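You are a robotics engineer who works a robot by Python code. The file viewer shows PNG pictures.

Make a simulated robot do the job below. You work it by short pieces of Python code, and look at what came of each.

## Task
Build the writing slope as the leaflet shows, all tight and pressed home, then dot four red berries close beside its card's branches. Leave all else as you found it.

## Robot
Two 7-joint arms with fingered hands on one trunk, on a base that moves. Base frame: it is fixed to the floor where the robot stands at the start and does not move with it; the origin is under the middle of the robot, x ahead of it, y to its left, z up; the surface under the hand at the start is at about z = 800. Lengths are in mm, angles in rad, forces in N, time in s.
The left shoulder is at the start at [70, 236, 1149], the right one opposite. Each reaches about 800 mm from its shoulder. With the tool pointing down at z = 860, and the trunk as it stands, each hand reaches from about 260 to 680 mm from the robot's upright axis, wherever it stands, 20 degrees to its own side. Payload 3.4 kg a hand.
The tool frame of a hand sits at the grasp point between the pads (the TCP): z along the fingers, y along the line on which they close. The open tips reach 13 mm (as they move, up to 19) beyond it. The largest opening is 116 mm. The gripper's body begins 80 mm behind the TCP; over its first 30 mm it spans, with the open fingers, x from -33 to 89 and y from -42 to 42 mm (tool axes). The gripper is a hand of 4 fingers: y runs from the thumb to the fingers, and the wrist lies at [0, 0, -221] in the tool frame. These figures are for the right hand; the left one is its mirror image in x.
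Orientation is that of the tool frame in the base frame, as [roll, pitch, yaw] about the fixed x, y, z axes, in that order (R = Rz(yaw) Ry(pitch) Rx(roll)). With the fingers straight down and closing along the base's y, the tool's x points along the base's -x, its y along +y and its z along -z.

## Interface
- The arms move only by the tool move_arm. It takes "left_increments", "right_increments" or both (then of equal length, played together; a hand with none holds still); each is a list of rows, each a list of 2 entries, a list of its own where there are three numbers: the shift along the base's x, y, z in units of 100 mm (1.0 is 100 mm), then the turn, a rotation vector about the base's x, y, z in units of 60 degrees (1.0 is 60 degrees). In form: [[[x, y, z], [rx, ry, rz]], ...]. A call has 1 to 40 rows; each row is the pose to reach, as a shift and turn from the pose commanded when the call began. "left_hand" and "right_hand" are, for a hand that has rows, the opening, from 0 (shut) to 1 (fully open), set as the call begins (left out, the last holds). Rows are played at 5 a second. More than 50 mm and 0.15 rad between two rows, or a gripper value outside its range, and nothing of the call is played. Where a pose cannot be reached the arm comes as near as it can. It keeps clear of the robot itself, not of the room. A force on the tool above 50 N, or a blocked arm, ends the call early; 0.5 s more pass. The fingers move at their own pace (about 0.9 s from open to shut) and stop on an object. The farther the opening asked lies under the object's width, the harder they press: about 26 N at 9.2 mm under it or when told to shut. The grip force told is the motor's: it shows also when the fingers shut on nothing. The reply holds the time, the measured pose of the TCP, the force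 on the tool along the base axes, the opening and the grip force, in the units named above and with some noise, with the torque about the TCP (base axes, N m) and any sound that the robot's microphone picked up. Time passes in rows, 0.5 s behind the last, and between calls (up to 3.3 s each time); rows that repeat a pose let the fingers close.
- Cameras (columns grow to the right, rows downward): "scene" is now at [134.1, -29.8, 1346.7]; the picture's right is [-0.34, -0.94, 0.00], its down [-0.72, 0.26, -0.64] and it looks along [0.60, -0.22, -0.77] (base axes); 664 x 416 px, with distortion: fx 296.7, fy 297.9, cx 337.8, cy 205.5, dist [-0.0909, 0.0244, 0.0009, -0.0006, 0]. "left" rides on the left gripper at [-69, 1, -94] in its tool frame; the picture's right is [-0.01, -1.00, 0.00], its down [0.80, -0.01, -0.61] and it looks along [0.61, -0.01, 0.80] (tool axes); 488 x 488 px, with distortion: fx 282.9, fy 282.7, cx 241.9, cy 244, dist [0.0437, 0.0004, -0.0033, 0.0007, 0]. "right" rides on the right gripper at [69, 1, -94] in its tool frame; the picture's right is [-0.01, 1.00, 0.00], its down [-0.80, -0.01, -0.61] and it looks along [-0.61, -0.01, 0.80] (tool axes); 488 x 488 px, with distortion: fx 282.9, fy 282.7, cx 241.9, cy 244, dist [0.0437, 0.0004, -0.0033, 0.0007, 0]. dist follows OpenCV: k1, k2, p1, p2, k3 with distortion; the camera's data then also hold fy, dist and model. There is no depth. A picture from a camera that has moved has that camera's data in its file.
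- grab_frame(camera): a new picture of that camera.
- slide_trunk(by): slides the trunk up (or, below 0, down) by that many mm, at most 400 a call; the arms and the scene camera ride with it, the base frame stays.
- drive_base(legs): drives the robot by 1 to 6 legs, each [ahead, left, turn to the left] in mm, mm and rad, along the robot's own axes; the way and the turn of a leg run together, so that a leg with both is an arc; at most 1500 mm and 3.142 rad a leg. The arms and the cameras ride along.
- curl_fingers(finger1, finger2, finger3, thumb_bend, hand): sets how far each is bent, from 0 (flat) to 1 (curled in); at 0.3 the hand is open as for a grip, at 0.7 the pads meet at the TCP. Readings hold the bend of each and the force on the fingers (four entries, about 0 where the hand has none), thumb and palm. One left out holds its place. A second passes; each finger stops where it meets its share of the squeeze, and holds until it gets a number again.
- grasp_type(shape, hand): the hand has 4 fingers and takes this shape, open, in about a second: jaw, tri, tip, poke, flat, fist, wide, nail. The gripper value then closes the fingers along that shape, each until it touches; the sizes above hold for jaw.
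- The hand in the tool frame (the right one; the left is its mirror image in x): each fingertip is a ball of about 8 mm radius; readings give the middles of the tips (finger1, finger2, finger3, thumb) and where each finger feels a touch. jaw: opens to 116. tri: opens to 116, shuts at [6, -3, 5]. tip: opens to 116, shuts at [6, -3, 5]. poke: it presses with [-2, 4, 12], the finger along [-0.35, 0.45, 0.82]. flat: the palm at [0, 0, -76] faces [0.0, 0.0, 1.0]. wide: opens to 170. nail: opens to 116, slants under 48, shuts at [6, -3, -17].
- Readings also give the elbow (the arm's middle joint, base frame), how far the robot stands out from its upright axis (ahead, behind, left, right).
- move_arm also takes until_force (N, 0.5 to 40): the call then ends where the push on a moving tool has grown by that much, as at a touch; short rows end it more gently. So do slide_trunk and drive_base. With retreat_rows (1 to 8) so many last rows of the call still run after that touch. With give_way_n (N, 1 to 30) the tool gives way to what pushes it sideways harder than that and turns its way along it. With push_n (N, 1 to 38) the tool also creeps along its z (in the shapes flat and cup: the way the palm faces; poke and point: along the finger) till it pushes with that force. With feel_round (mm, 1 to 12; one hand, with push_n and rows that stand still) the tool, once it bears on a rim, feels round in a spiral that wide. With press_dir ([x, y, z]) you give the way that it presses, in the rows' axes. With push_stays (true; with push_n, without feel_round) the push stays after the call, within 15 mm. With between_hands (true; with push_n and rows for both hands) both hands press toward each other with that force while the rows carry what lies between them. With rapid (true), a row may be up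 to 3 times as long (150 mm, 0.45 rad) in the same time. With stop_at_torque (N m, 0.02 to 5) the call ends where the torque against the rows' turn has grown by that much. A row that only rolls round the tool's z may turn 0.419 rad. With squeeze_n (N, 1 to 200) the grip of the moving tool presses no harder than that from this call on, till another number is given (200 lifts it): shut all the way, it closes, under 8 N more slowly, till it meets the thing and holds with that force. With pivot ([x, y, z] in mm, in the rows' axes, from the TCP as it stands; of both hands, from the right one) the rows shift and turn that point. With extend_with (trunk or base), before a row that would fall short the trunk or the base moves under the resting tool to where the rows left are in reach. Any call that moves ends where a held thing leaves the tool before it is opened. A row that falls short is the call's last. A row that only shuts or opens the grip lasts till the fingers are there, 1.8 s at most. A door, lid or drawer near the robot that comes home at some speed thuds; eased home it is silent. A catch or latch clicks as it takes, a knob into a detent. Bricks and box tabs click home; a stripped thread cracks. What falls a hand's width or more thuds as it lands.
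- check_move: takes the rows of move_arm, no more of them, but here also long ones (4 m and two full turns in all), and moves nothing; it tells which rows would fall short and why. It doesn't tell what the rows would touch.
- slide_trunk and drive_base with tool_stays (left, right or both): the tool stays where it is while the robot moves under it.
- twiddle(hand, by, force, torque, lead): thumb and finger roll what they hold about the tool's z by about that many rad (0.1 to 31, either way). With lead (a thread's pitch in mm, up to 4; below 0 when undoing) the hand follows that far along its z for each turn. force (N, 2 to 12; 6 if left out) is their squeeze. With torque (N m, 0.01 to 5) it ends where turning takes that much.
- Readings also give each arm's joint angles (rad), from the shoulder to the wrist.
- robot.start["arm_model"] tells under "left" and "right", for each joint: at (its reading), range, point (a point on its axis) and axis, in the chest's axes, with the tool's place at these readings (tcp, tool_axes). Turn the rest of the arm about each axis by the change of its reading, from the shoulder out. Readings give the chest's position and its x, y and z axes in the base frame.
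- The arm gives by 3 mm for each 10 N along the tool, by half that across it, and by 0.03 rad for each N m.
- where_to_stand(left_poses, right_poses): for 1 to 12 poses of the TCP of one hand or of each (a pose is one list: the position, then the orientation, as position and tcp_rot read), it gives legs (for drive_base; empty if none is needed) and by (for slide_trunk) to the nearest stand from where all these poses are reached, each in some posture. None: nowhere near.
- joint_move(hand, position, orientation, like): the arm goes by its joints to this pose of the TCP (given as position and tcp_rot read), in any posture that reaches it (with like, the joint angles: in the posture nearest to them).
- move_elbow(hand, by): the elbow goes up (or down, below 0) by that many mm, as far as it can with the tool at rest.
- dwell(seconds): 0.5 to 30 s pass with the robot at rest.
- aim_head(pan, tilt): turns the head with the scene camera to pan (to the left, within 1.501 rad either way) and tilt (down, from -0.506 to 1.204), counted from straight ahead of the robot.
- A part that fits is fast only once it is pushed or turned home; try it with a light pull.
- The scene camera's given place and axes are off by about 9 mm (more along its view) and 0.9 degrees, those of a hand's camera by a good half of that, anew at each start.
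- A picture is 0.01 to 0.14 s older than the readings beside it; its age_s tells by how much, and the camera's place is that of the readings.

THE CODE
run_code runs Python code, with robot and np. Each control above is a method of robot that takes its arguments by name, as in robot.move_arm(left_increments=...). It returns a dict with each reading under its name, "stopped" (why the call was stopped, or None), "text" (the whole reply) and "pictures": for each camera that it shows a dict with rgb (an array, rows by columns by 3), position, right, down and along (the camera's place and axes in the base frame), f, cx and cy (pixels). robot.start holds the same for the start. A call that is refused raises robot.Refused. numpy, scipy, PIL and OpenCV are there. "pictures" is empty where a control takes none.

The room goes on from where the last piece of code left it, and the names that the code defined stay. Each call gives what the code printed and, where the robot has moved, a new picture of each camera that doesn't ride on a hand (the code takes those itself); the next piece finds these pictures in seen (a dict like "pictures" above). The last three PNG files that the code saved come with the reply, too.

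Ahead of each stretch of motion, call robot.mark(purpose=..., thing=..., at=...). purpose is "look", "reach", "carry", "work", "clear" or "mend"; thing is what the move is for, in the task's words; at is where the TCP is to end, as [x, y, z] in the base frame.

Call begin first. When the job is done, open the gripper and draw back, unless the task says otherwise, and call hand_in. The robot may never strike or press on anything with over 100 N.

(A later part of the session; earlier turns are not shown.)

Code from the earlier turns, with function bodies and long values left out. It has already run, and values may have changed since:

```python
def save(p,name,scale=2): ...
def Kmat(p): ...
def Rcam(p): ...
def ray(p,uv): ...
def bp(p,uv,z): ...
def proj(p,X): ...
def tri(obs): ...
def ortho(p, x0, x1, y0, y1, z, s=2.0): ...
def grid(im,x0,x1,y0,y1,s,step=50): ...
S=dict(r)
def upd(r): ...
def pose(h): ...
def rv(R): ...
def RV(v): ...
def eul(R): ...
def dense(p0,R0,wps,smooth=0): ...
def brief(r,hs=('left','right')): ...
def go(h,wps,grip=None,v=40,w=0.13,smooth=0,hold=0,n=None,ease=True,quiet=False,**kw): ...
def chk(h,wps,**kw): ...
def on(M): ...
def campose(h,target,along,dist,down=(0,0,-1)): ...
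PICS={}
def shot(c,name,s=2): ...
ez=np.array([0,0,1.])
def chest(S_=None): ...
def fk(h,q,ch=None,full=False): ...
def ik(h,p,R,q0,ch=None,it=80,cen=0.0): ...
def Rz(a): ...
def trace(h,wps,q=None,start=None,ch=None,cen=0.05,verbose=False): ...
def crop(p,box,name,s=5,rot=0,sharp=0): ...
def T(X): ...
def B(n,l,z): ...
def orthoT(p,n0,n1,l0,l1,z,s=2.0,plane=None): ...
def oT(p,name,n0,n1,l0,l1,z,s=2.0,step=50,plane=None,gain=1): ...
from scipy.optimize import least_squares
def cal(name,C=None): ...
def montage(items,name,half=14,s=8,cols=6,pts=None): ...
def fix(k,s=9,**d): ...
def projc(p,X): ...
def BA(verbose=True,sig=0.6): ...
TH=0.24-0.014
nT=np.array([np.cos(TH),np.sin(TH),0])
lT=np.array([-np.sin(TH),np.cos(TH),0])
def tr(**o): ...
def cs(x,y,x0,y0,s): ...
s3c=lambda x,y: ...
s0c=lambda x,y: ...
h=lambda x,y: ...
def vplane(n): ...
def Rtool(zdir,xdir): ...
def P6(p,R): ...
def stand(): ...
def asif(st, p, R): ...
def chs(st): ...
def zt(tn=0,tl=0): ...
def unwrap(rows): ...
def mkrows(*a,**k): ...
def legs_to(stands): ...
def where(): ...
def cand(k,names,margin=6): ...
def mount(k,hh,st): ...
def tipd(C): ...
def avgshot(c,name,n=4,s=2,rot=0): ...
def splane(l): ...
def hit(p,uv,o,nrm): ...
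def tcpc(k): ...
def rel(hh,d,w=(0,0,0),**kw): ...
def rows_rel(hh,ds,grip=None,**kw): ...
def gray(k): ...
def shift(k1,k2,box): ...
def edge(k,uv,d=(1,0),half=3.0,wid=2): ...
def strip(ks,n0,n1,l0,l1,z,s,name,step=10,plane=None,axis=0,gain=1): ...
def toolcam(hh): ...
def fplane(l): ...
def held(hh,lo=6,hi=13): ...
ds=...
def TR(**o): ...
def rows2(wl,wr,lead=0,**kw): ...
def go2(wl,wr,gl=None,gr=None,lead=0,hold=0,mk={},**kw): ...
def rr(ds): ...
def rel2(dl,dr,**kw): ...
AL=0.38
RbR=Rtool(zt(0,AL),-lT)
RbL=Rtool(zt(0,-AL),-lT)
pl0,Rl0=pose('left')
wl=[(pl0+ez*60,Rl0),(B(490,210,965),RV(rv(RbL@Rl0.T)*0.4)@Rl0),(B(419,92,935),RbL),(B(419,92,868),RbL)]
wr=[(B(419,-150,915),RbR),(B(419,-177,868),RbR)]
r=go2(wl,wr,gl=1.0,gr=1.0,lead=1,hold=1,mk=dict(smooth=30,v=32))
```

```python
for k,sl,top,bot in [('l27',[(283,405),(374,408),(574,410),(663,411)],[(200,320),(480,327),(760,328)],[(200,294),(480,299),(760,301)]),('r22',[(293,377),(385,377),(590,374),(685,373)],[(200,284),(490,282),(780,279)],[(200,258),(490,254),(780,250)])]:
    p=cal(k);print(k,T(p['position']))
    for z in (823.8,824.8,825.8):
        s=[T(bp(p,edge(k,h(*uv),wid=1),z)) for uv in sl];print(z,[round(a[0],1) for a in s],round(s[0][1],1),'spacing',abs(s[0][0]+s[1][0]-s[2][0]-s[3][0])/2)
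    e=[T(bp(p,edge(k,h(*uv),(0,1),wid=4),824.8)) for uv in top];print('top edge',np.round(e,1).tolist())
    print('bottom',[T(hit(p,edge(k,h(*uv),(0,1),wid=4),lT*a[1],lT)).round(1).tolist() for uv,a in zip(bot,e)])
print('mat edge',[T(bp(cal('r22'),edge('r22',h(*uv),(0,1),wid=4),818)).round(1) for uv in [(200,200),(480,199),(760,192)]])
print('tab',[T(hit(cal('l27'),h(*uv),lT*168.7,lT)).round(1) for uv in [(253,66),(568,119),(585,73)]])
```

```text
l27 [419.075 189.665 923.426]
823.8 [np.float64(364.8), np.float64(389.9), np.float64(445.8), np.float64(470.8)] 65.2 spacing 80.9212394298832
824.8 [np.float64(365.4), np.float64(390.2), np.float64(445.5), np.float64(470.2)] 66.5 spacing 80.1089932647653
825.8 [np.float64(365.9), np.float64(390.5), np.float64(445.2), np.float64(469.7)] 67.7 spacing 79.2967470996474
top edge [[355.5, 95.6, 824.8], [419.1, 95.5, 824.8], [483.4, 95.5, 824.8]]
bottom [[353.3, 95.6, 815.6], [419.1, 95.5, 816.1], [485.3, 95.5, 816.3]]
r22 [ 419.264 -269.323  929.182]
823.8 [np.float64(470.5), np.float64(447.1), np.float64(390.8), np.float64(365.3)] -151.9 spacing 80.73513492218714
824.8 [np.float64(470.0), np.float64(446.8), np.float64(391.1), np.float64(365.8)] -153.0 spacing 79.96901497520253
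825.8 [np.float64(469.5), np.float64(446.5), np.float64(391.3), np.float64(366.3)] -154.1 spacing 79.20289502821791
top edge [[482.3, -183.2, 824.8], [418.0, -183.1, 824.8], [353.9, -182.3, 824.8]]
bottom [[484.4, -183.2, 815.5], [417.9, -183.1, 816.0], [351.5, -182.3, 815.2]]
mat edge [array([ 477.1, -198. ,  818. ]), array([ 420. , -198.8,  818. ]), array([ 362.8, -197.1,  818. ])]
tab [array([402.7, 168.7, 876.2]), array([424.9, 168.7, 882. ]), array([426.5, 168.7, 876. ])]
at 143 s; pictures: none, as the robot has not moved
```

```python
dl=[(0,1.5,-8),(0,3,-16),(0,3,-23),(0,3,-28),(0,3,-31),(0,3,-32.5),(0,3,-33),(0,2,-33)]
dr=[(-0.5,-0.7,-8),(-0.5,-1.3,-17),(-0.5,-1.3,-25),(-0.5,-1.3,-29.9),(-0.5,1.2,-32.4),(-0.5,3,-34.2),(-0.5,4.6,-35.4),(-0.5,4.6,-35.4)]
r=rel2(dl,dr,until_force=8)
avgshot('left','l28');avgshot('right','r23');print(T(tcpc('l28')[0]),T(tcpc('r23')[0]))
```

```text
left p [386.8, 186.5, 833.0] rot [-3.136, -0.372, -1.346] F [-0.6, -0.9, 0.1] M [0.01, -0.01, -0.02] open 115.6 grip 0.1 
   ff [0.0, 0.1, 0.0, 0.0, 0.0, 0.0] q [1.141, 0.452, -1.384, 1.686, -1.817, 1.255, 1.169] elb [168.5, 501.5, 1039.7]
right p [446.7, -73.3, 833.5] rot [3.138, 0.379, -1.35] F [-0.5, -1.8, 0.3] M [-0.04, 0.02, 0.0] open 114.9 grip 0.1 
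   ff [0.9, 0.1, 0.0, 0.0, 0.7, 0.0] q [1.148, 1.271, -1.388, 1.77, -1.384, 1.211, 0.41] elb [222.6, -327.9, 1105.2]
  > right_touch: [[12.1, 66.0, 6.6], -, -, [11.4, -66.2, 6.9]]
  > left joints allow a turn about the tool's z of: [4.189, -1.92]
  > right joints allow a turn about the tool's z of: [2.618, -3.316]
left T [418.8  95.1 833. ] F(T) [-0.8 -0.7  0.1] M(T) [ 0.01 -0.01 -0.02]
right T [ 418.9 -171.5  833.5] F(T) [-0.9 -1.6  0.3] M(T) [-0.03  0.03  0.  ]
[418.911  95.04  831.673] [ 419.506 -172.324  833.529]
at 146 s; pictures: scene, l28.png, r23.png
```

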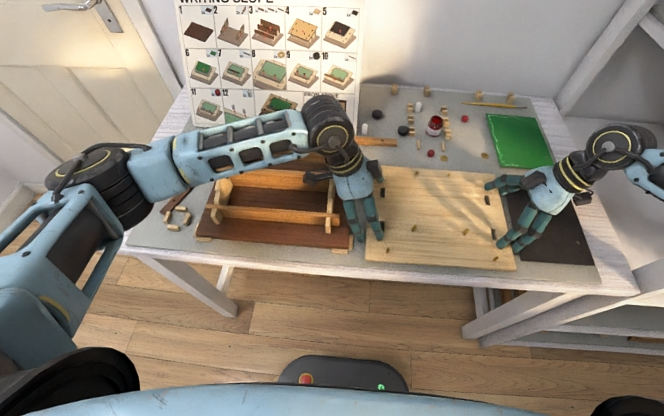

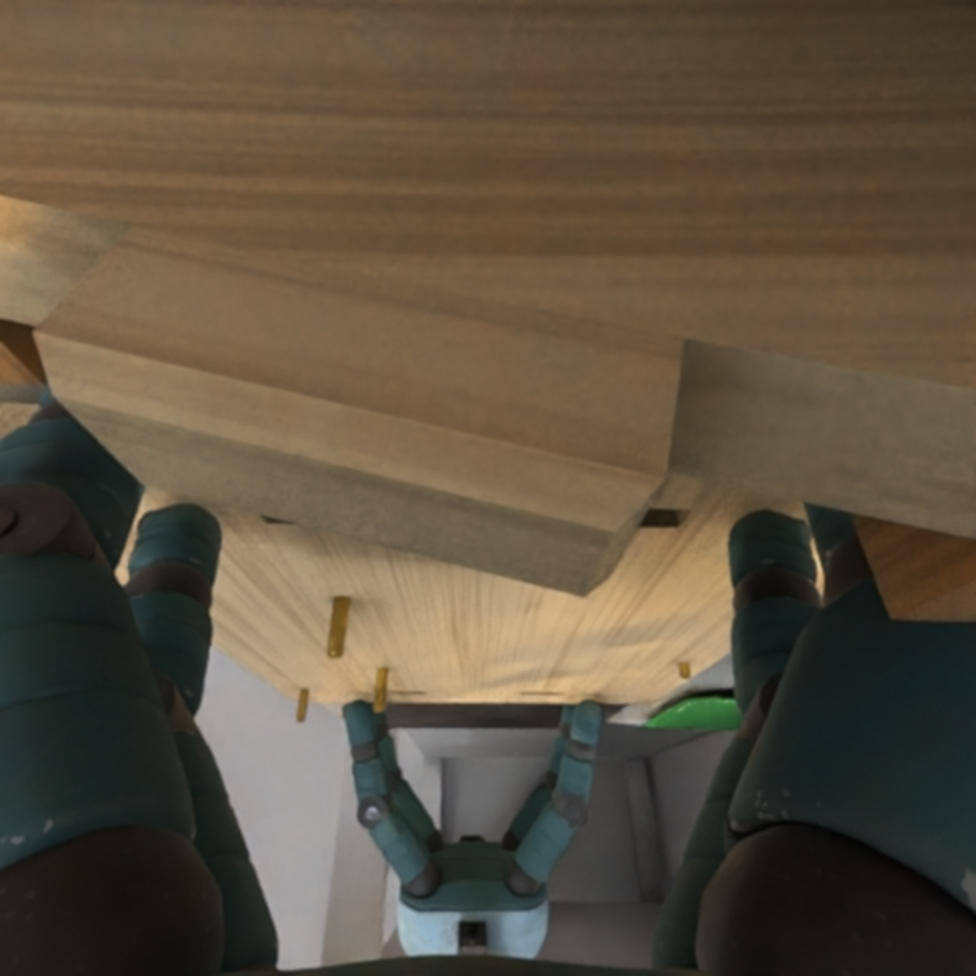

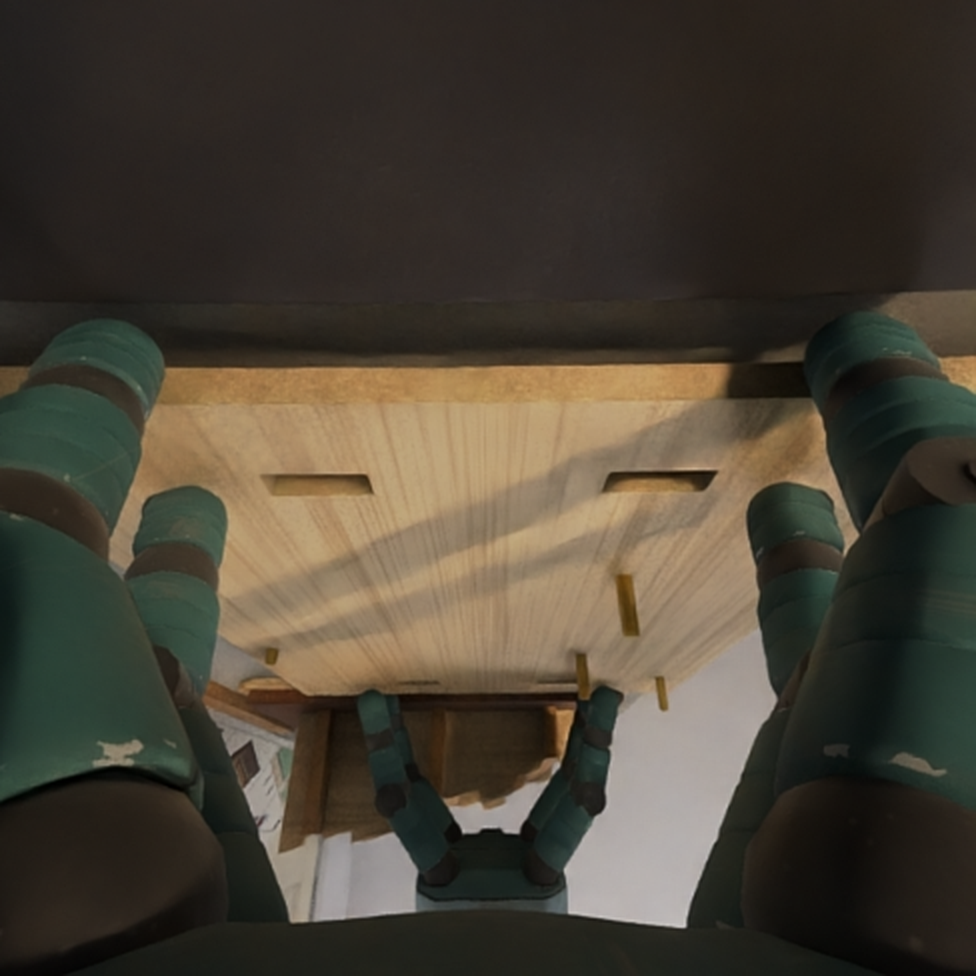

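```python
robot.mark(purpose="carry",thing="top board",at=list(map(float,B(452,151,897))))
dl=[(0,-1.5,0),(0,-3,0)]+[(0,-3,0)]*4;dr=[(0,0,-0.8)]*6
r=rel2(dl,dr,push_n=16,between_hands=True)
```

```text
left p [388.5, 183.6, 831.8] rot [-3.139, -0.362, -1.348] F [-4.6, 17.7, 0.7] M [0.22, 0.12, -0.11] open 115.5 grip 0.1 
   ff [9.9, 0.0, 0.0, 0.0, 8.4, 0.0] q [1.15, 0.426, -1.389, 1.665, -1.82, 1.269, 1.175] elb [173.8, 493.7, 1039.0]
right p [446.2, -71.8, 831.3] rot [-3.139, 0.368, -1.341] F [4.2, -16.5, 0.3] M [-0.21, -0.14, 0.23] open 114.5 grip 0.0 
   ff [10.0, 0.0, 0.0, 0.0, 7.2, 0.1] q [1.148, 1.265, -1.388, 1.773, -1.4, 1.211, 0.419] elb [222.4, -329.7, 1101.2]
  > left_mean force: [-3.89, 16.98, 0.35]
  > left_touch: [[-14.1, 72.2, 7.5], -, -, [-14.5, -70.6, 7.6]]
  > right_mean force: [3.82, -16.2, -0.37]
  > right_touch: [[15.1, 71.5, 8.4], -, -, [13.5, -70.9, 7.8]]
  > left joints allow a turn about the tool's z of: [4.189, -2.269]
  > right joints allow a turn about the tool's z of: [2.443, -3.316]
left T [419.8  91.9 831.8] F(T) [-0.5 18.3  0.7] M(T) [ 0.24  0.07 -0.11]
right T [ 418.8 -170.   831.3] F(T) [  0.4 -17.    0.3] M(T) [-0.24 -0.09  0.23]
at 148 s; pictures: scene
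```

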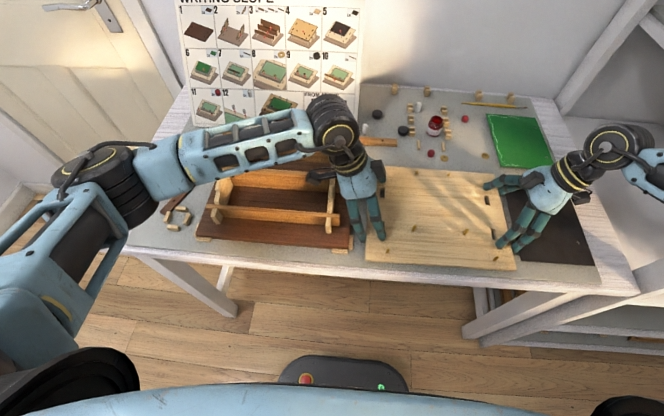

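```python
d=[(0,0,z) for z in (2,6,12,20,30,40,45,45)]
r=rel2(d,d,push_n=16,between_hands=True)
avgshot('right','r24');avgshot('left','l29');print(S['left_fingertips'],S['right_fingertips'])
```

```text
left p [389.2, 180.5, 874.0] rot [3.141, -0.36, -1.347] F [-3.6, 16.7, -1.6] M [0.19, -0.02, -0.15] open 115.8 grip 0.1 
   ff [9.4, 0.0, 0.1, 0.1, 7.3, 0.0] q [1.213, 0.433, -1.339, 1.709, -1.759, 1.346, 1.208] elb [181.2, 497.2, 1056.0]
right p [447.0, -72.7, 876.7] rot [3.139, 0.368, -1.349] F [4.3, -16.0, -1.8] M [-0.23, 0.01, 0.08] open 115.4 grip 0.0 
   ff [9.1, 0.0, 0.1, 0.0, 7.9, 0.0] q [1.211, 1.295, -1.332, 1.815, -1.363, 1.314, 0.463] elb [219.9, -335.7, 1113.9]
  > left_touch: [[-14.2, 70.3, 8.5], -, -, [-13.0, -71.7, 7.9]]
  > right_touch: [[13.5, 71.1, 8.8], -, -, [13.3, -71.7, 9.1]]
  > left joints allow a turn about the tool's z of: [4.189, -2.269]
  > right joints allow a turn about the tool's z of: [2.443, -3.491]
left T [419.7  88.7 874. ] F(T) [ 0.2 17.1 -1.6] M(T) [ 0.18 -0.06 -0.15]
right T [ 419.3 -171.   876.7] F(T) [  0.6 -16.6  -1.8] M(T) [-0.22  0.06  0.08]
[[-19.9, 65.9, 5.0], [19.1, 66.7, 4.1], [19.2, -65.0, 5.2], [-17.8, -67.4, 5.4]] [[19.2, 65.9, 5.8], [-19.3, 65.9, 3.3], [-19.0, -65.8, 4.5], [18.4, -66.9, 5.3]]
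at 150 s; pictures: scene, r24.png, l29.png
```

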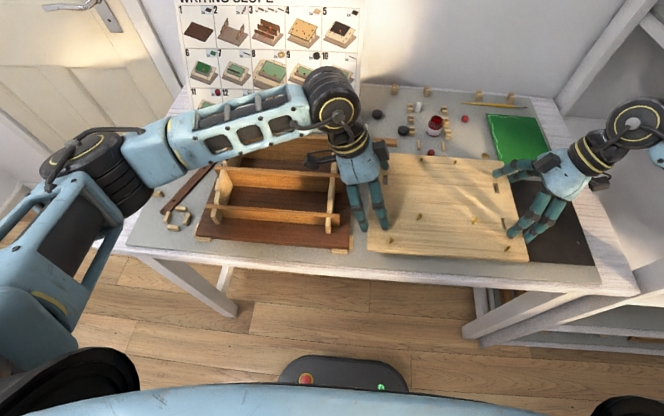

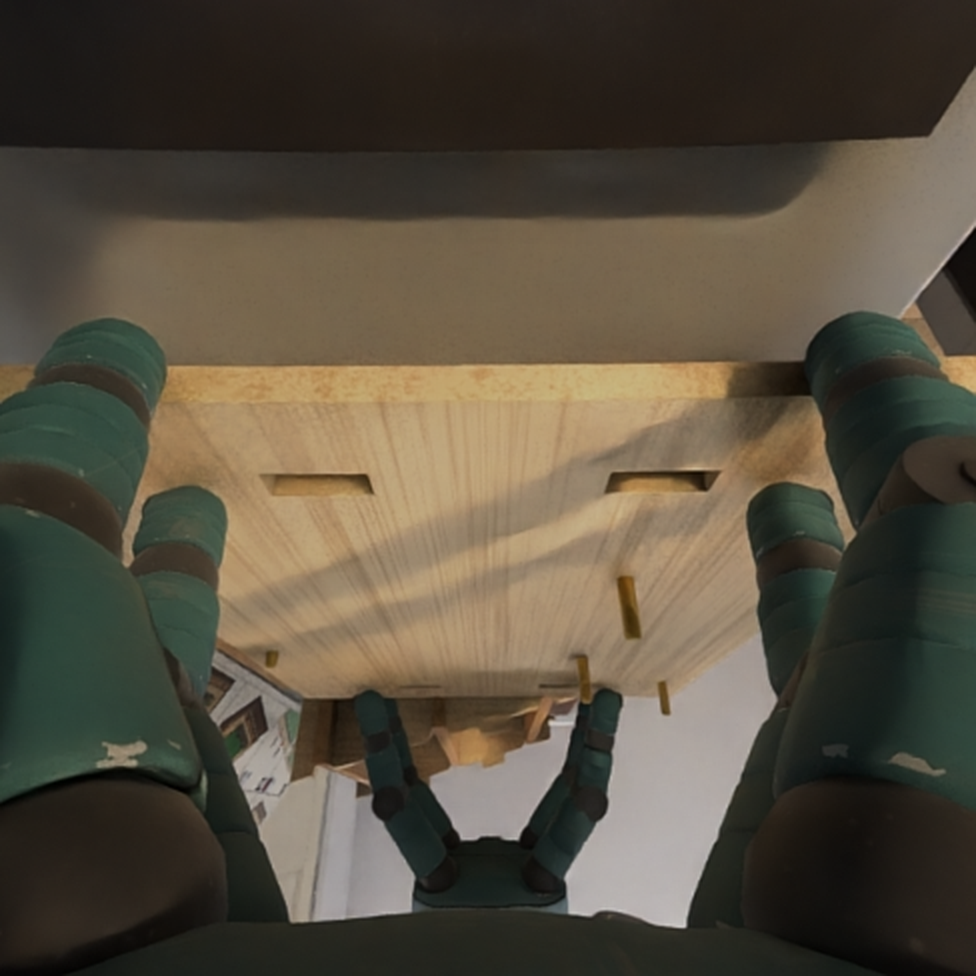

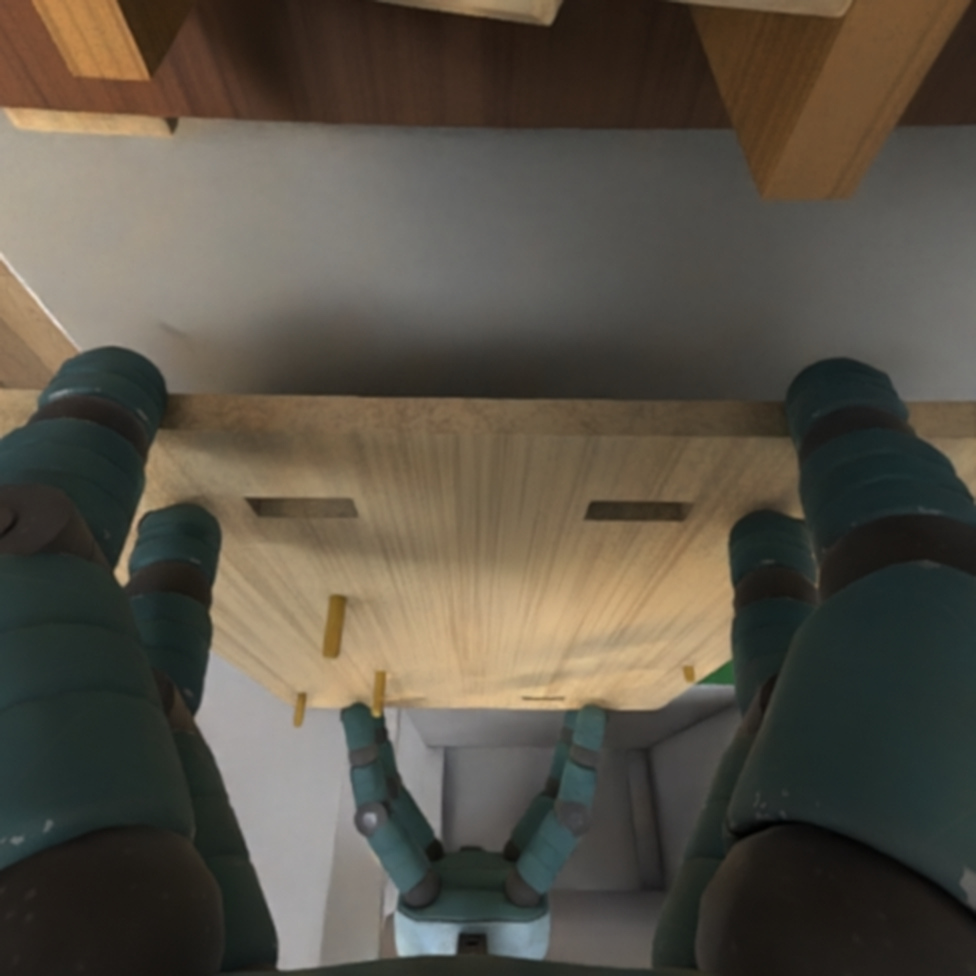

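```python
SL=np.radians(15)
Us=nT*np.cos(SL)+ez*np.sin(SL);Ns=-nT*np.sin(SL)+ez*np.cos(SL)
I3=np.eye(3);Rs=RV(-SL*lT)
rows=mkrows(np.zeros(3),I3,[(B(5,0,45),RV(-SL*0.8*lT)),(B(15,35,72),Rs),(B(19,290,70),Rs),(B(20,324,62),Rs)],v=26,w=0.07,smooth=30)
rows+=[rows[-1]]*2
c=robot.check_move(left_increments=rows,right_increments=rows);print(len(rows),c['text'][:300])
if 'every row' in c['text']:
    r=upd(robot.move_arm(left_increments=rows,right_increments=rows,push_n=16,between_hands=True));brief(r);where()
    avgshot('right','r25');avgshot('left','l30');avgshot('scene','s16');print(T(tcpc('l30')[0]),T(tcpc('r25')[0]))
```

```text
19 every row is in reach
left fingertips at the last pose, as now bent (base frame): [[274.0, 499.0, 910.0], [278.0, 465.0, 925.0], [402.0, 493.0, 958.0], [399.0, 527.0, 945.0]]
right fingertips at the last pose, as now bent (base frame): [[336.0, 224.0, 910.0], [325.0, 257.0, 925.0], [449.0, 286.0, 95
left p [344.5, 466.3, 938.0] rot [-2.862, -0.364, -1.447] F [0.1, 0.3, 0.5] M [0.0, -0.02, 0.01] open 115.8 grip 0.1 
   ff [0.0, 0.0, 0.0, 0.0, 0.0, 0.0] q [1.119, 1.346, -1.086, 2.014, -1.482, 1.222, 0.569] elb [-19.4, 626.4, 1117.0]
right p [384.1, 288.1, 939.0] rot [-2.86, 0.368, -1.24] F [1.0, -0.3, 0.2] M [-0.03, -0.01, 0.01] open 115.4 grip 0.0 
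   ff [0.0, 0.0, 0.0, 0.0, 0.0, 0.0] q [1.365, 0.333, -1.368, 1.768, -1.92, 1.314, 1.36] elb [336.0, -108.3, 1093.6]
  > left_mean force: [0.07, -0.35, -0.27]
  > right_mean force: [0.44, 0.46, -0.01]
  > left joints allow a turn about the tool's z of: [3.491, -2.443]
  > right joints allow a turn about the tool's z of: [2.094, -4.363]
stand [-26.8 118.1] 0.001 chest z 1142.7
left T [440.2 377.2 938. ] elbow [ 121.  615. 1117.]
right T [438.9 194.7 939. ] elbow [ 303. -181. 1094.]
[439.839 379.279 937.461] [439.45  194.353 938.636]
at 154 s; pictures: scene, r25.png, l30.png, s16.png
```

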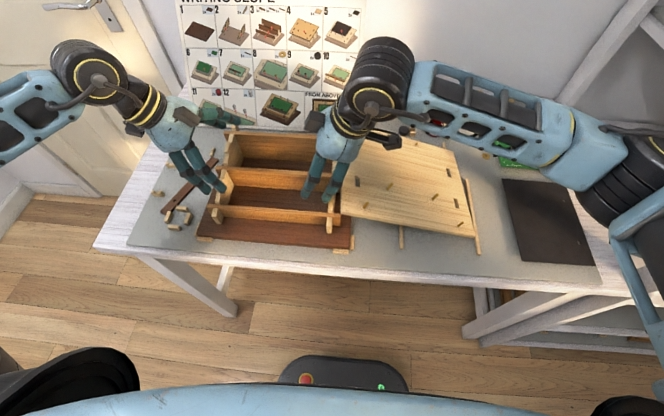

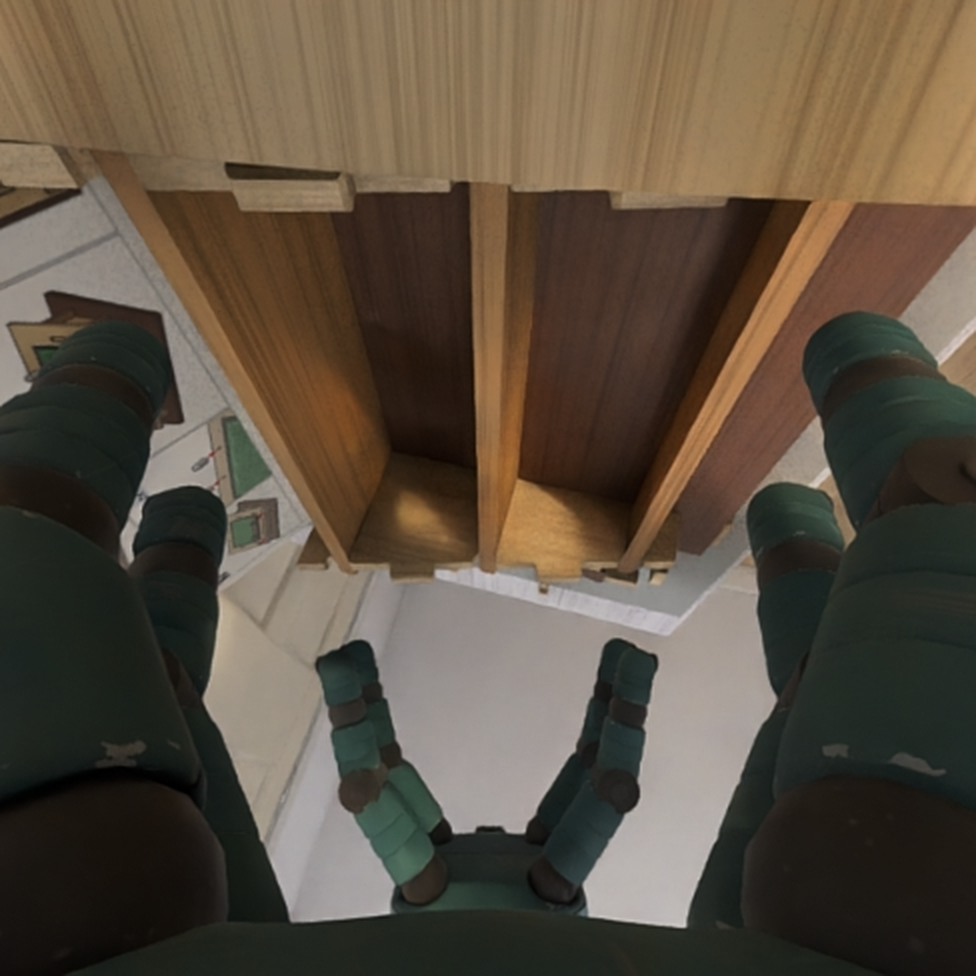

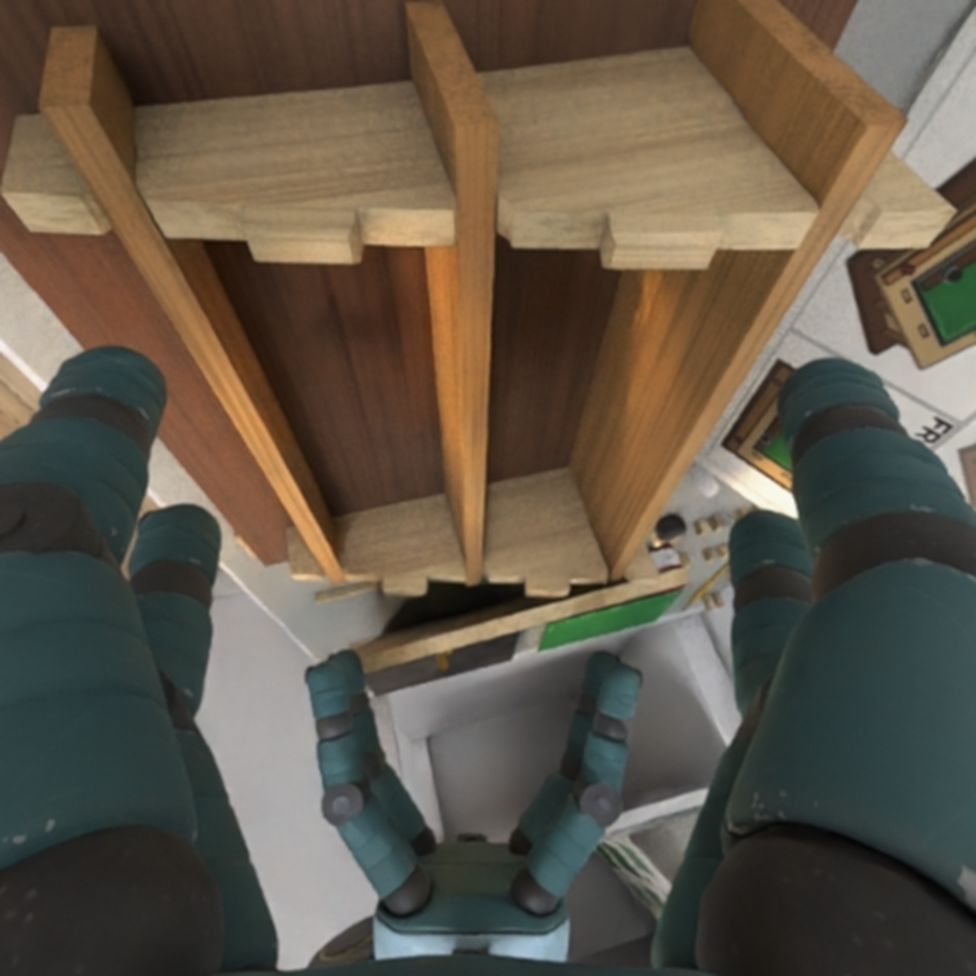

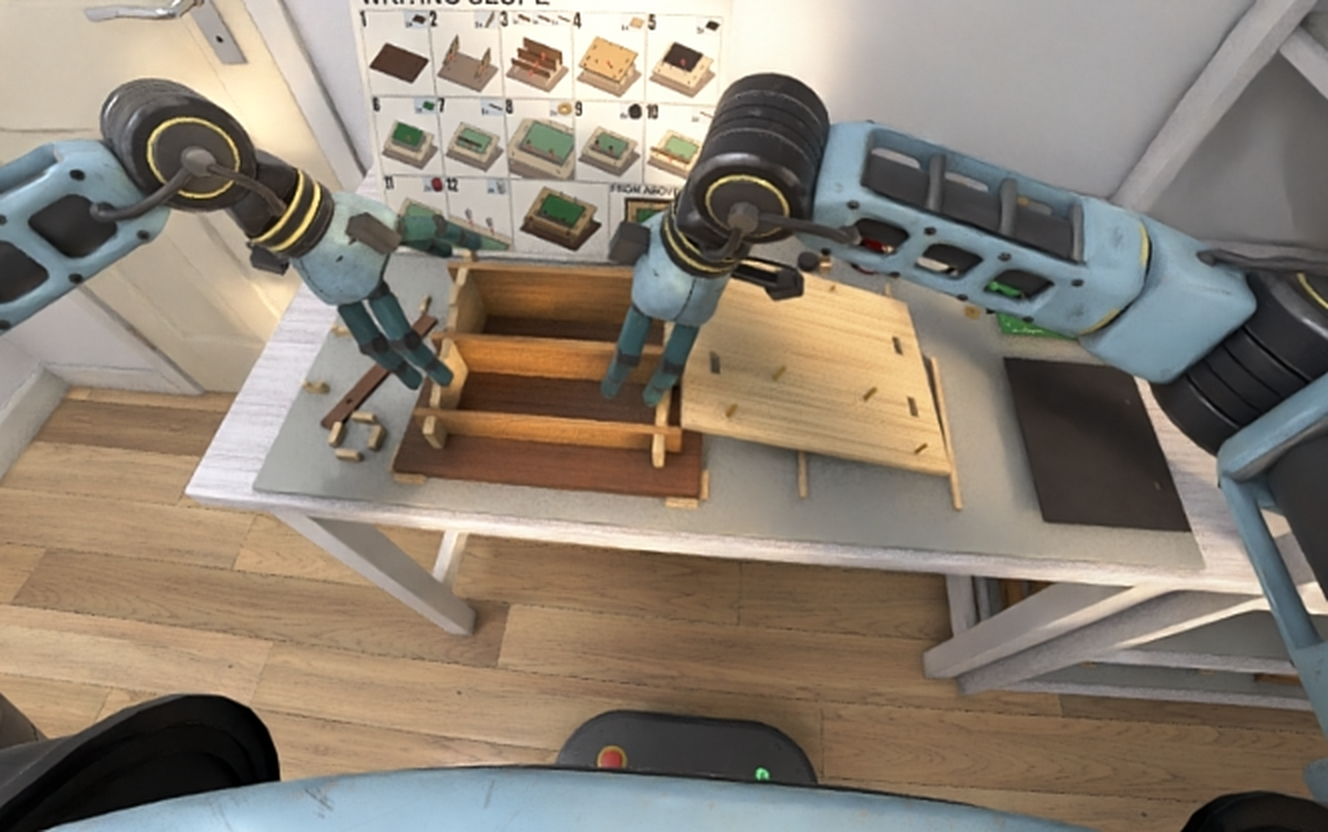

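```python
print(r['text'])
crop(PICS['s16'],(320,110,520,270),'c1.png',7,sharp=0.8)
crop(PICS['l30'],(130,230,380,360),'c2.png',5.5,rot=180,sharp=0.8)
```

```text
time: 154.2
left_position: [344.5, 466.3, 938.0]
left_tcp_rot: [-2.862, -0.364, -1.447]
left_wrist_force: [0.1, 0.3, 0.5]
left_mean force: [0.07, -0.35, -0.27]
left_moment: [0.0, -0.02, 0.01]
left_opening: 115.8
left_grip_force: 0.1
left_shape: jaw
left_bend: [0.3, 0.3, 0.3, 0.27]
left_finger forces: [0.0, 0.0, 0.0, 0.0, 0.0, 0.0]
left_fingertips: [[-19.9, 65.9, 5.0], [19.1, 66.7, 4.1], [19.2, -65.0, 5.2], [-18.3, -65.7, 5.0]]
left_joint angles: [1.119, 1.346, -1.086, 2.014, -1.482, 1.222, 0.569]
left_elbow: [-19.4, 626.4, 1117.0]
right_position: [384.1, 288.1, 939.0]
right_tcp_rot: [-2.86, 0.368, -1.24]
right_wrist_force: [1.0, -0.3, 0.2]
right_mean force: [0.44, 0.46, -0.01]
right_moment: [-0.03, -0.01, 0.01]
right_opening: 115.4
right_grip_force: 0.0
right_shape: jaw
right_bend: [0.3, 0.3, 0.3, 0.3]
right_finger forces: [0.0, 0.0, 0.0, 0.0, 0.0, 0.0]
right_fingertips: [[19.2, 65.9, 5.8], [-19.3, 65.9, 3.3], [-19.0, -65.8, 4.5], [18.2, -65.8, 5.1]]
right_joint angles: [1.365, 0.333, -1.368, 1.768, -1.92, 1.314, 1.36]
right_elbow: [336.0, -108.3, 1093.6]
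left joints allow a turn about the tool's z of: [3.491, -2.443]
right joints allow a turn about the tool's z of: [2.094, -4.363]
trunk travel left (down, up): [-649.0, 291.0]
robot x, y, heading: [-52.6, 109.1, 0.227]
stands out: [547.0, 263.0, 567.0, 357.0]
chest position: [-51.4, 111.5, 1142.7]
chest axes: [[0.9742, 0.2257, -0.0027], [-0.2257, 0.9742, -0.0014], [0.0023, 0.002, 1.0]]
head pan, tilt: [0.099, 1.0]
at 154 s; pictures: c1.png, c2.png
```

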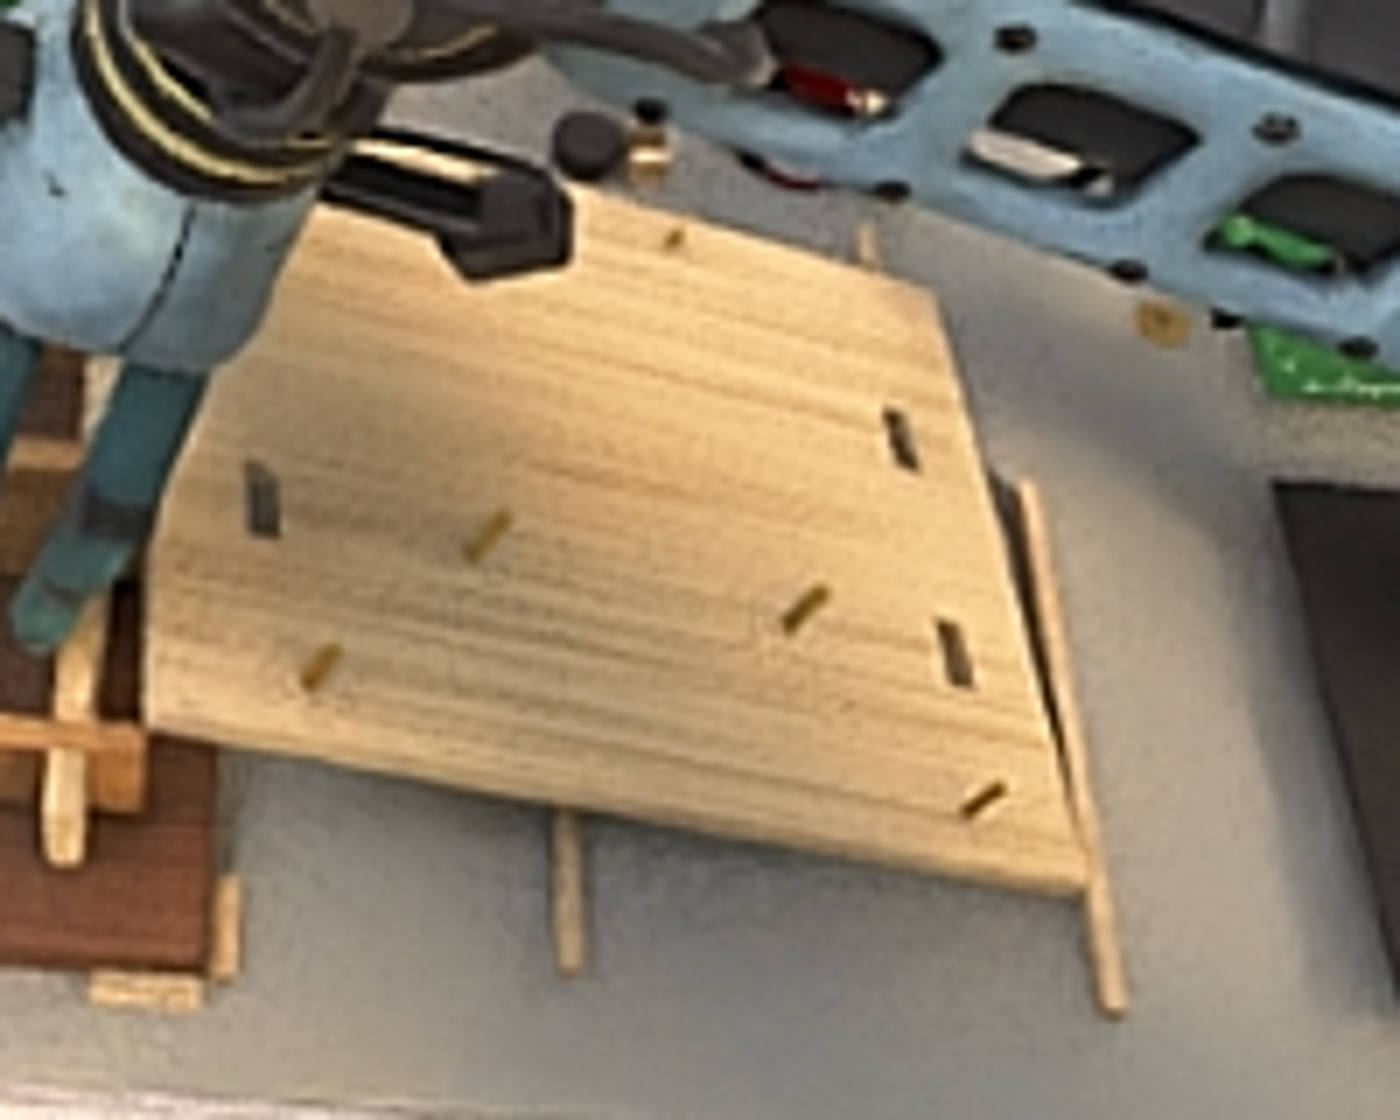

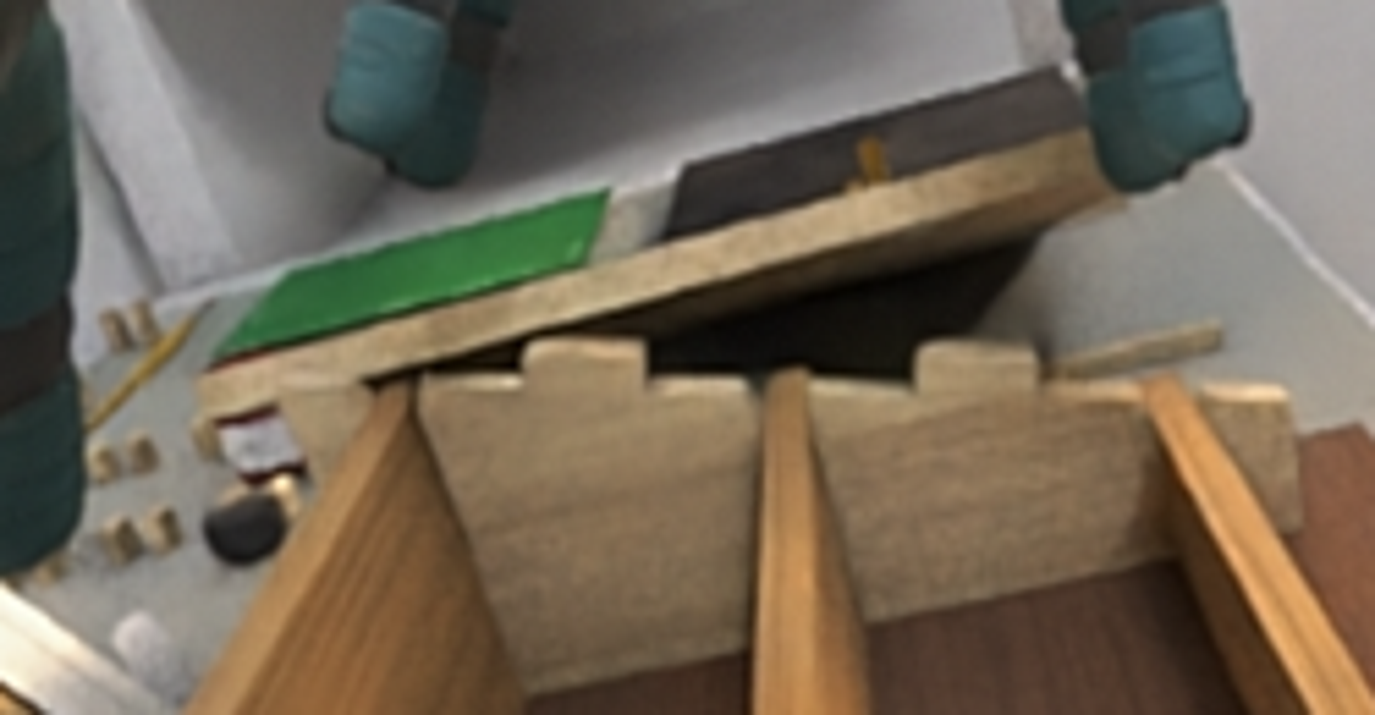

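```python
# board model: s (up the slope), t (left), w (normal); origin at the slots' middle on the top face
BM=dict(TS_fl=(-40,110,0),TS_fr=(-40,-110,0),TS_bl=(40,110,0),TS_br=(40,-110,0),fl=(-110.5,140,0),fr=(-110.5,-140,0),bl=(112,140,0),br=(112,-140,0),
 CL=(-44,50,0),CR=(-44,-50,0),LL=(-93.5,100,0),LR=(-93.5,-100,0),PL=(98,35,0),PR=(98,-35,0))
c1=lambda x,y:cs(x,y,320,110,7)
c2=lambda x,y:(380-x/5.5-.5,360-y/5.5-.5)
obs=[('s16',c1(262,499),BM['TS_fl']),('s16',c1(955,653),BM['TS_fr']),('s16',c1(900,439),BM['TS_br']),('s16',c1(148,712),BM['fl']),('s16',c1(1088,878),BM['fr']),('s16',c1(935,293),BM['br']),
('s16',c1(474,555),BM['CL']),('s16',c1(790,628),BM['CR']),('s16',c1(311,684),BM['LL']),('s16',c1(966,812),BM['LR']),('s16',c1(669,246),BM['PR']),
('l30',c2(196,376),BM['bl']),('l30',c2(207,418),(112,140,-9))]
def fitpose(obs,x0,lines=[],extra=None):
    cams={k:cal(k) for k in {o[0] for o in obs}|{o[0] for o in lines}}
    def f(x):
        R=Rz(TH)@RV(x[3:]);o=B(*x[:3]);out=[projc(cams[k],o+R@np.array(m,float))[0]-uv for k,uv,m in obs]
        for k,uv,a,b in lines:
            p=cams[k];d=ray(p,uv)[0];A=o+R@np.array(a,float)-p['position'];Bq=o+R@np.array(b,float)-p['position'];nn=np.cross(A,Bq);out.append([p['f']*(d@nn)/np.linalg.norm(nn)])
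        if extra:out.append(extra(o,R))
        return np.concatenate(out)
    s=least_squares(f,x0,loss='soft_l1');return B(*s.x[:3]),Rz(TH)@RV(s.x[3:]),s
lines=[('l30',c2(1080,130),BM['fl'],BM['bl']),('l30',c2(700,232),BM['fl'],BM['bl']),('l30',c2(700,276),(-110,140,-9),(112,140,-9)),('r25',h(480,183),BM['fl'],BM['bl']),('r25',h(850,202),BM['fl'],BM['bl']),('r25',h(60,145),BM['fl'],BM['bl'])]
ob,Rb,s=fitpose(obs,[455,30,865,0.33,0,0],lines);print(s.x,s.fun.round(1))
for n_ in ['fl','fr','bl','br']:print(n_,T(ob+Rb@np.array(BM[n_])).round(1),T(ob+Rb@(np.array(BM[n_])-[0,0,9])).round(1))
print('risers',[T(bp(cal('s16'),c1(*u),816)).round() for u in [(570,968),(567,815),(1113,1008),(1026,480)]])
print('stud tops',[T(hit(cal('s16'),c1(*u),ob+Rb@np.array(BM[m]),Rb[:,0]))-T(ob+Rb@np.array(BM[m])) for u,m in [((506,516),'CL'),((826,590),'CR'),((334,650),'LL'),((1001,788),'LR')]])
```

```text
[474.611  26.672 863.036   0.339   0.017   0.082] [ 0.3  0.1  0.1  0.2  0.3  0.1  1.2  0.1  0.7  1.2 -0.4 -0.2 -0.3  0.4 -0.5 -0.  -0.4 -0.3  0.  -0.2  0.3 -0.1  0.6  0.   0.1  0.1 -0.6  0.4  0.8 -0.1  0.
  0.3]
fl [353.6 149.  909.9] [353.4 152.  901.4]
fr [ 375.4 -114.1  816.7] [ 375.1 -111.1  808.2]
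bl [575.4 167.6 909.3] [575.1 170.5 900.9]
br [597.1 -95.6 816.2] [596.8 -92.6 807.7]
risers [array([339.,  35., 816.]), array([386.,  34., 816.]), array([ 339., -114.,  816.]), array([ 519., -116.,  816.])]
stud tops [array([ 0.58 , -6.371, 18.75 ]), array([ 0.545, -5.948, 18.822]), array([ 0.47 , -5.184, 14.506]), array([ 0.481, -5.377, 12.74 ])]
at 154 s; pictures: none, as the robot has not moved
```

```python
def bpose(o,R,m): return o+R@np.array(m,float),Rtool(-R[:,2],-R[:,1])
preL=bpose(ob,Rb,(-44,69,50));preR=bpose(ob,Rb,(-44,-69,50));print(T(preL[0]),T(preR[0]))
robot.mark(purpose="mend",thing="top board",at=list(map(float,bpose(ob,Rb,(-44,69,14))[0])))
pl0,Rl0=pose('left');pr0,Rr0=pose('right')
wl=[(pl0+ez*35-lT*30,Rl0),(B(432,170,975),RV(rv(preL[1]@Rl0.T)*0.7)@Rl0),preL]
wr=[(pr0+ez*35-lT*30,Rr0),(B(436,-20,960),preR[1]),preR]
a=rows2(wl,wr,smooth=30,v=30);print(robot.check_move(**a)['text'])
a=rows2(wl+[bpose(ob,Rb,(-44,69,14))],wr+[bpose(ob,Rb,(-44,-69,14))],smooth=30,v=30);print(robot.check_move(**a)['text'])
Rf=Rz(TH)@RV([0,-SL,0]);of=B(451.9,283.2,888.0)
Rf2=Rz(TH)@RV([0,-SL-0.15,0])
for RR in (Rf,Rf2):
    a=rows2([bpose(of,RR,(-44,69,60)),bpose(of,RR,(-44,69,14))],[bpose(of,RR,(-44,-69,60)),bpose(of,RR,(-44,-69,14))]);print(robot.check_move(**a)['text'][:400])
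```

```text
[426.91   71.285 933.259] [437.624 -58.408 887.335]
every row is in reach
left fingertips at the last pose, as now bent (base frame): [[331.0, 162.0, 936.0], [342.0, 128.0, 924.0], [468.0, 168.0, 923.0], [457.0, 201.0, 935.0]]
right fingertips at the last pose, as now bent (base frame): [[382.0, 3.0, 876.0], [371.0, 37.0, 890.0], [497.0, 77.0, 889.0], [508.0, 44.0, 876.0]]
every row is in reach
left fingertips at the last pose, as now bent (base frame): [[327.0, 173.0, 902.0], [338.0, 139.0, 890.0], [464.0, 179.0, 889.0], [453.0, 212.0, 901.0]]
right fingertips at the last pose, as now bent (base frame): [[378.0, 15.0, 842.0], [368.0, 49.0, 856.0], [493.0, 89.0, 855.0], [504.0, 55.0, 842.0]]
every row is in reach
left fingertips at the last pose, as now bent (base frame): [[251.0, 437.0, 869.0], [259.0, 400.0, 870.0], [384.0, 428.0, 903.0], [375.0, 464.0, 903.0]]
right fingertips at the last pose, as now bent (base frame): [[291.0, 265.0, 868.0], [283.0, 302.0, 869.0], [407.0, 330.0, 902.0], [415.0, 294.0, 902.0]]
every row is in reach
left fingertips at the last pose, as now bent (base frame): [[255.0, 438.0, 853.0], [263.0, 401.0, 854.0], [381.0, 428.0, 906.0], [373.0, 464.0, 906.0]]
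right fingertips at the last pose, as now bent (base frame): [[295.0, 266.0, 852.0], [287.0, 303.0, 853.0], [405.0, 330.0, 905.0], [413.0, 294.0, 905.0]]
at 154 s; pictures: scene
```

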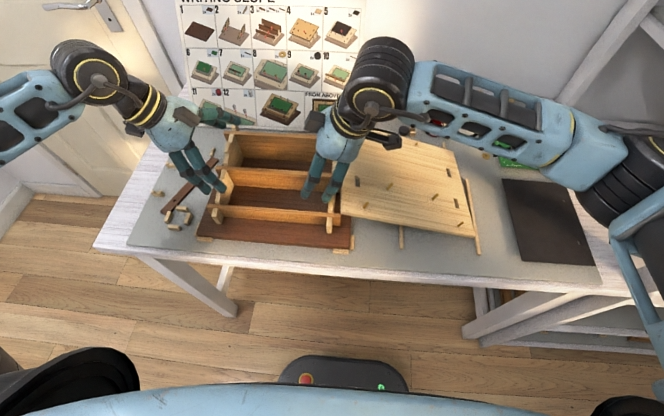

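```python
r=go2(wl,wr,gl=0.2,gr=0.2,hold=1,mk=dict(smooth=30,v=30))
if r:
    avgshot('left','l31');avgshot('right','r26');avgshot('scene','s17');print(T(tcpc('l31')[0]),T(tcpc('r26')[0]),S['left_fingertips'],S['right_fingertips'])
```

```text
left p [400.5, 161.2, 933.7] rot [-3.139, 0.343, -1.264] F [0.6, -0.2, 0.1] M [0.02, 0.02, 0.01] open 23.6 grip 0.2 
   ff [0.0, 0.0, 0.1, 0.0, 0.0, 0.0] q [1.696, -0.204, -1.73, 1.054, -1.464, 1.803, 1.312] elb [233.0, 331.1, 1169.9]
right p [437.9, 38.8, 887.2] rot [3.137, 0.336, -1.263] F [0.5, 0.1, 0.6] M [0.01, -0.02, -0.06] open 22.8 grip 0.0 
   ff [0.0, 0.1, 0.0, 0.0, 0.0, 0.0] q [1.197, 0.979, -1.241, 1.817, -1.511, 1.415, 0.703] elb [275.4, -272.4, 1084.4]
  > left joints allow a turn about the tool's z of: [4.189, -1.745]
  > right joints allow a turn about the tool's z of: [2.269, -3.665]
stand [-26.8 118.1] 0.001 chest z 1138.6
left T [426.4  67.4 933.7] elbow [ 301.  270. 1170.]
right T [435.5 -60.3 887.2] elbow [ 207. -327. 1084.]
[424.794  67.739 933.031] [437.252 -60.922 885.698] [[-19.4, 20.2, 4.6], [20.0, 20.6, 4.9], [19.8, -19.6, 5.2], [-18.8, -19.1, 4.4]] [[19.1, 19.6, 4.8], [-19.0, 20.3, 5.8], [-18.6, -20.3, 4.9], [17.9, -20.0, 5.0]]
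at 157 s; pictures: scene, l31.png, r26.png, s17.png
```

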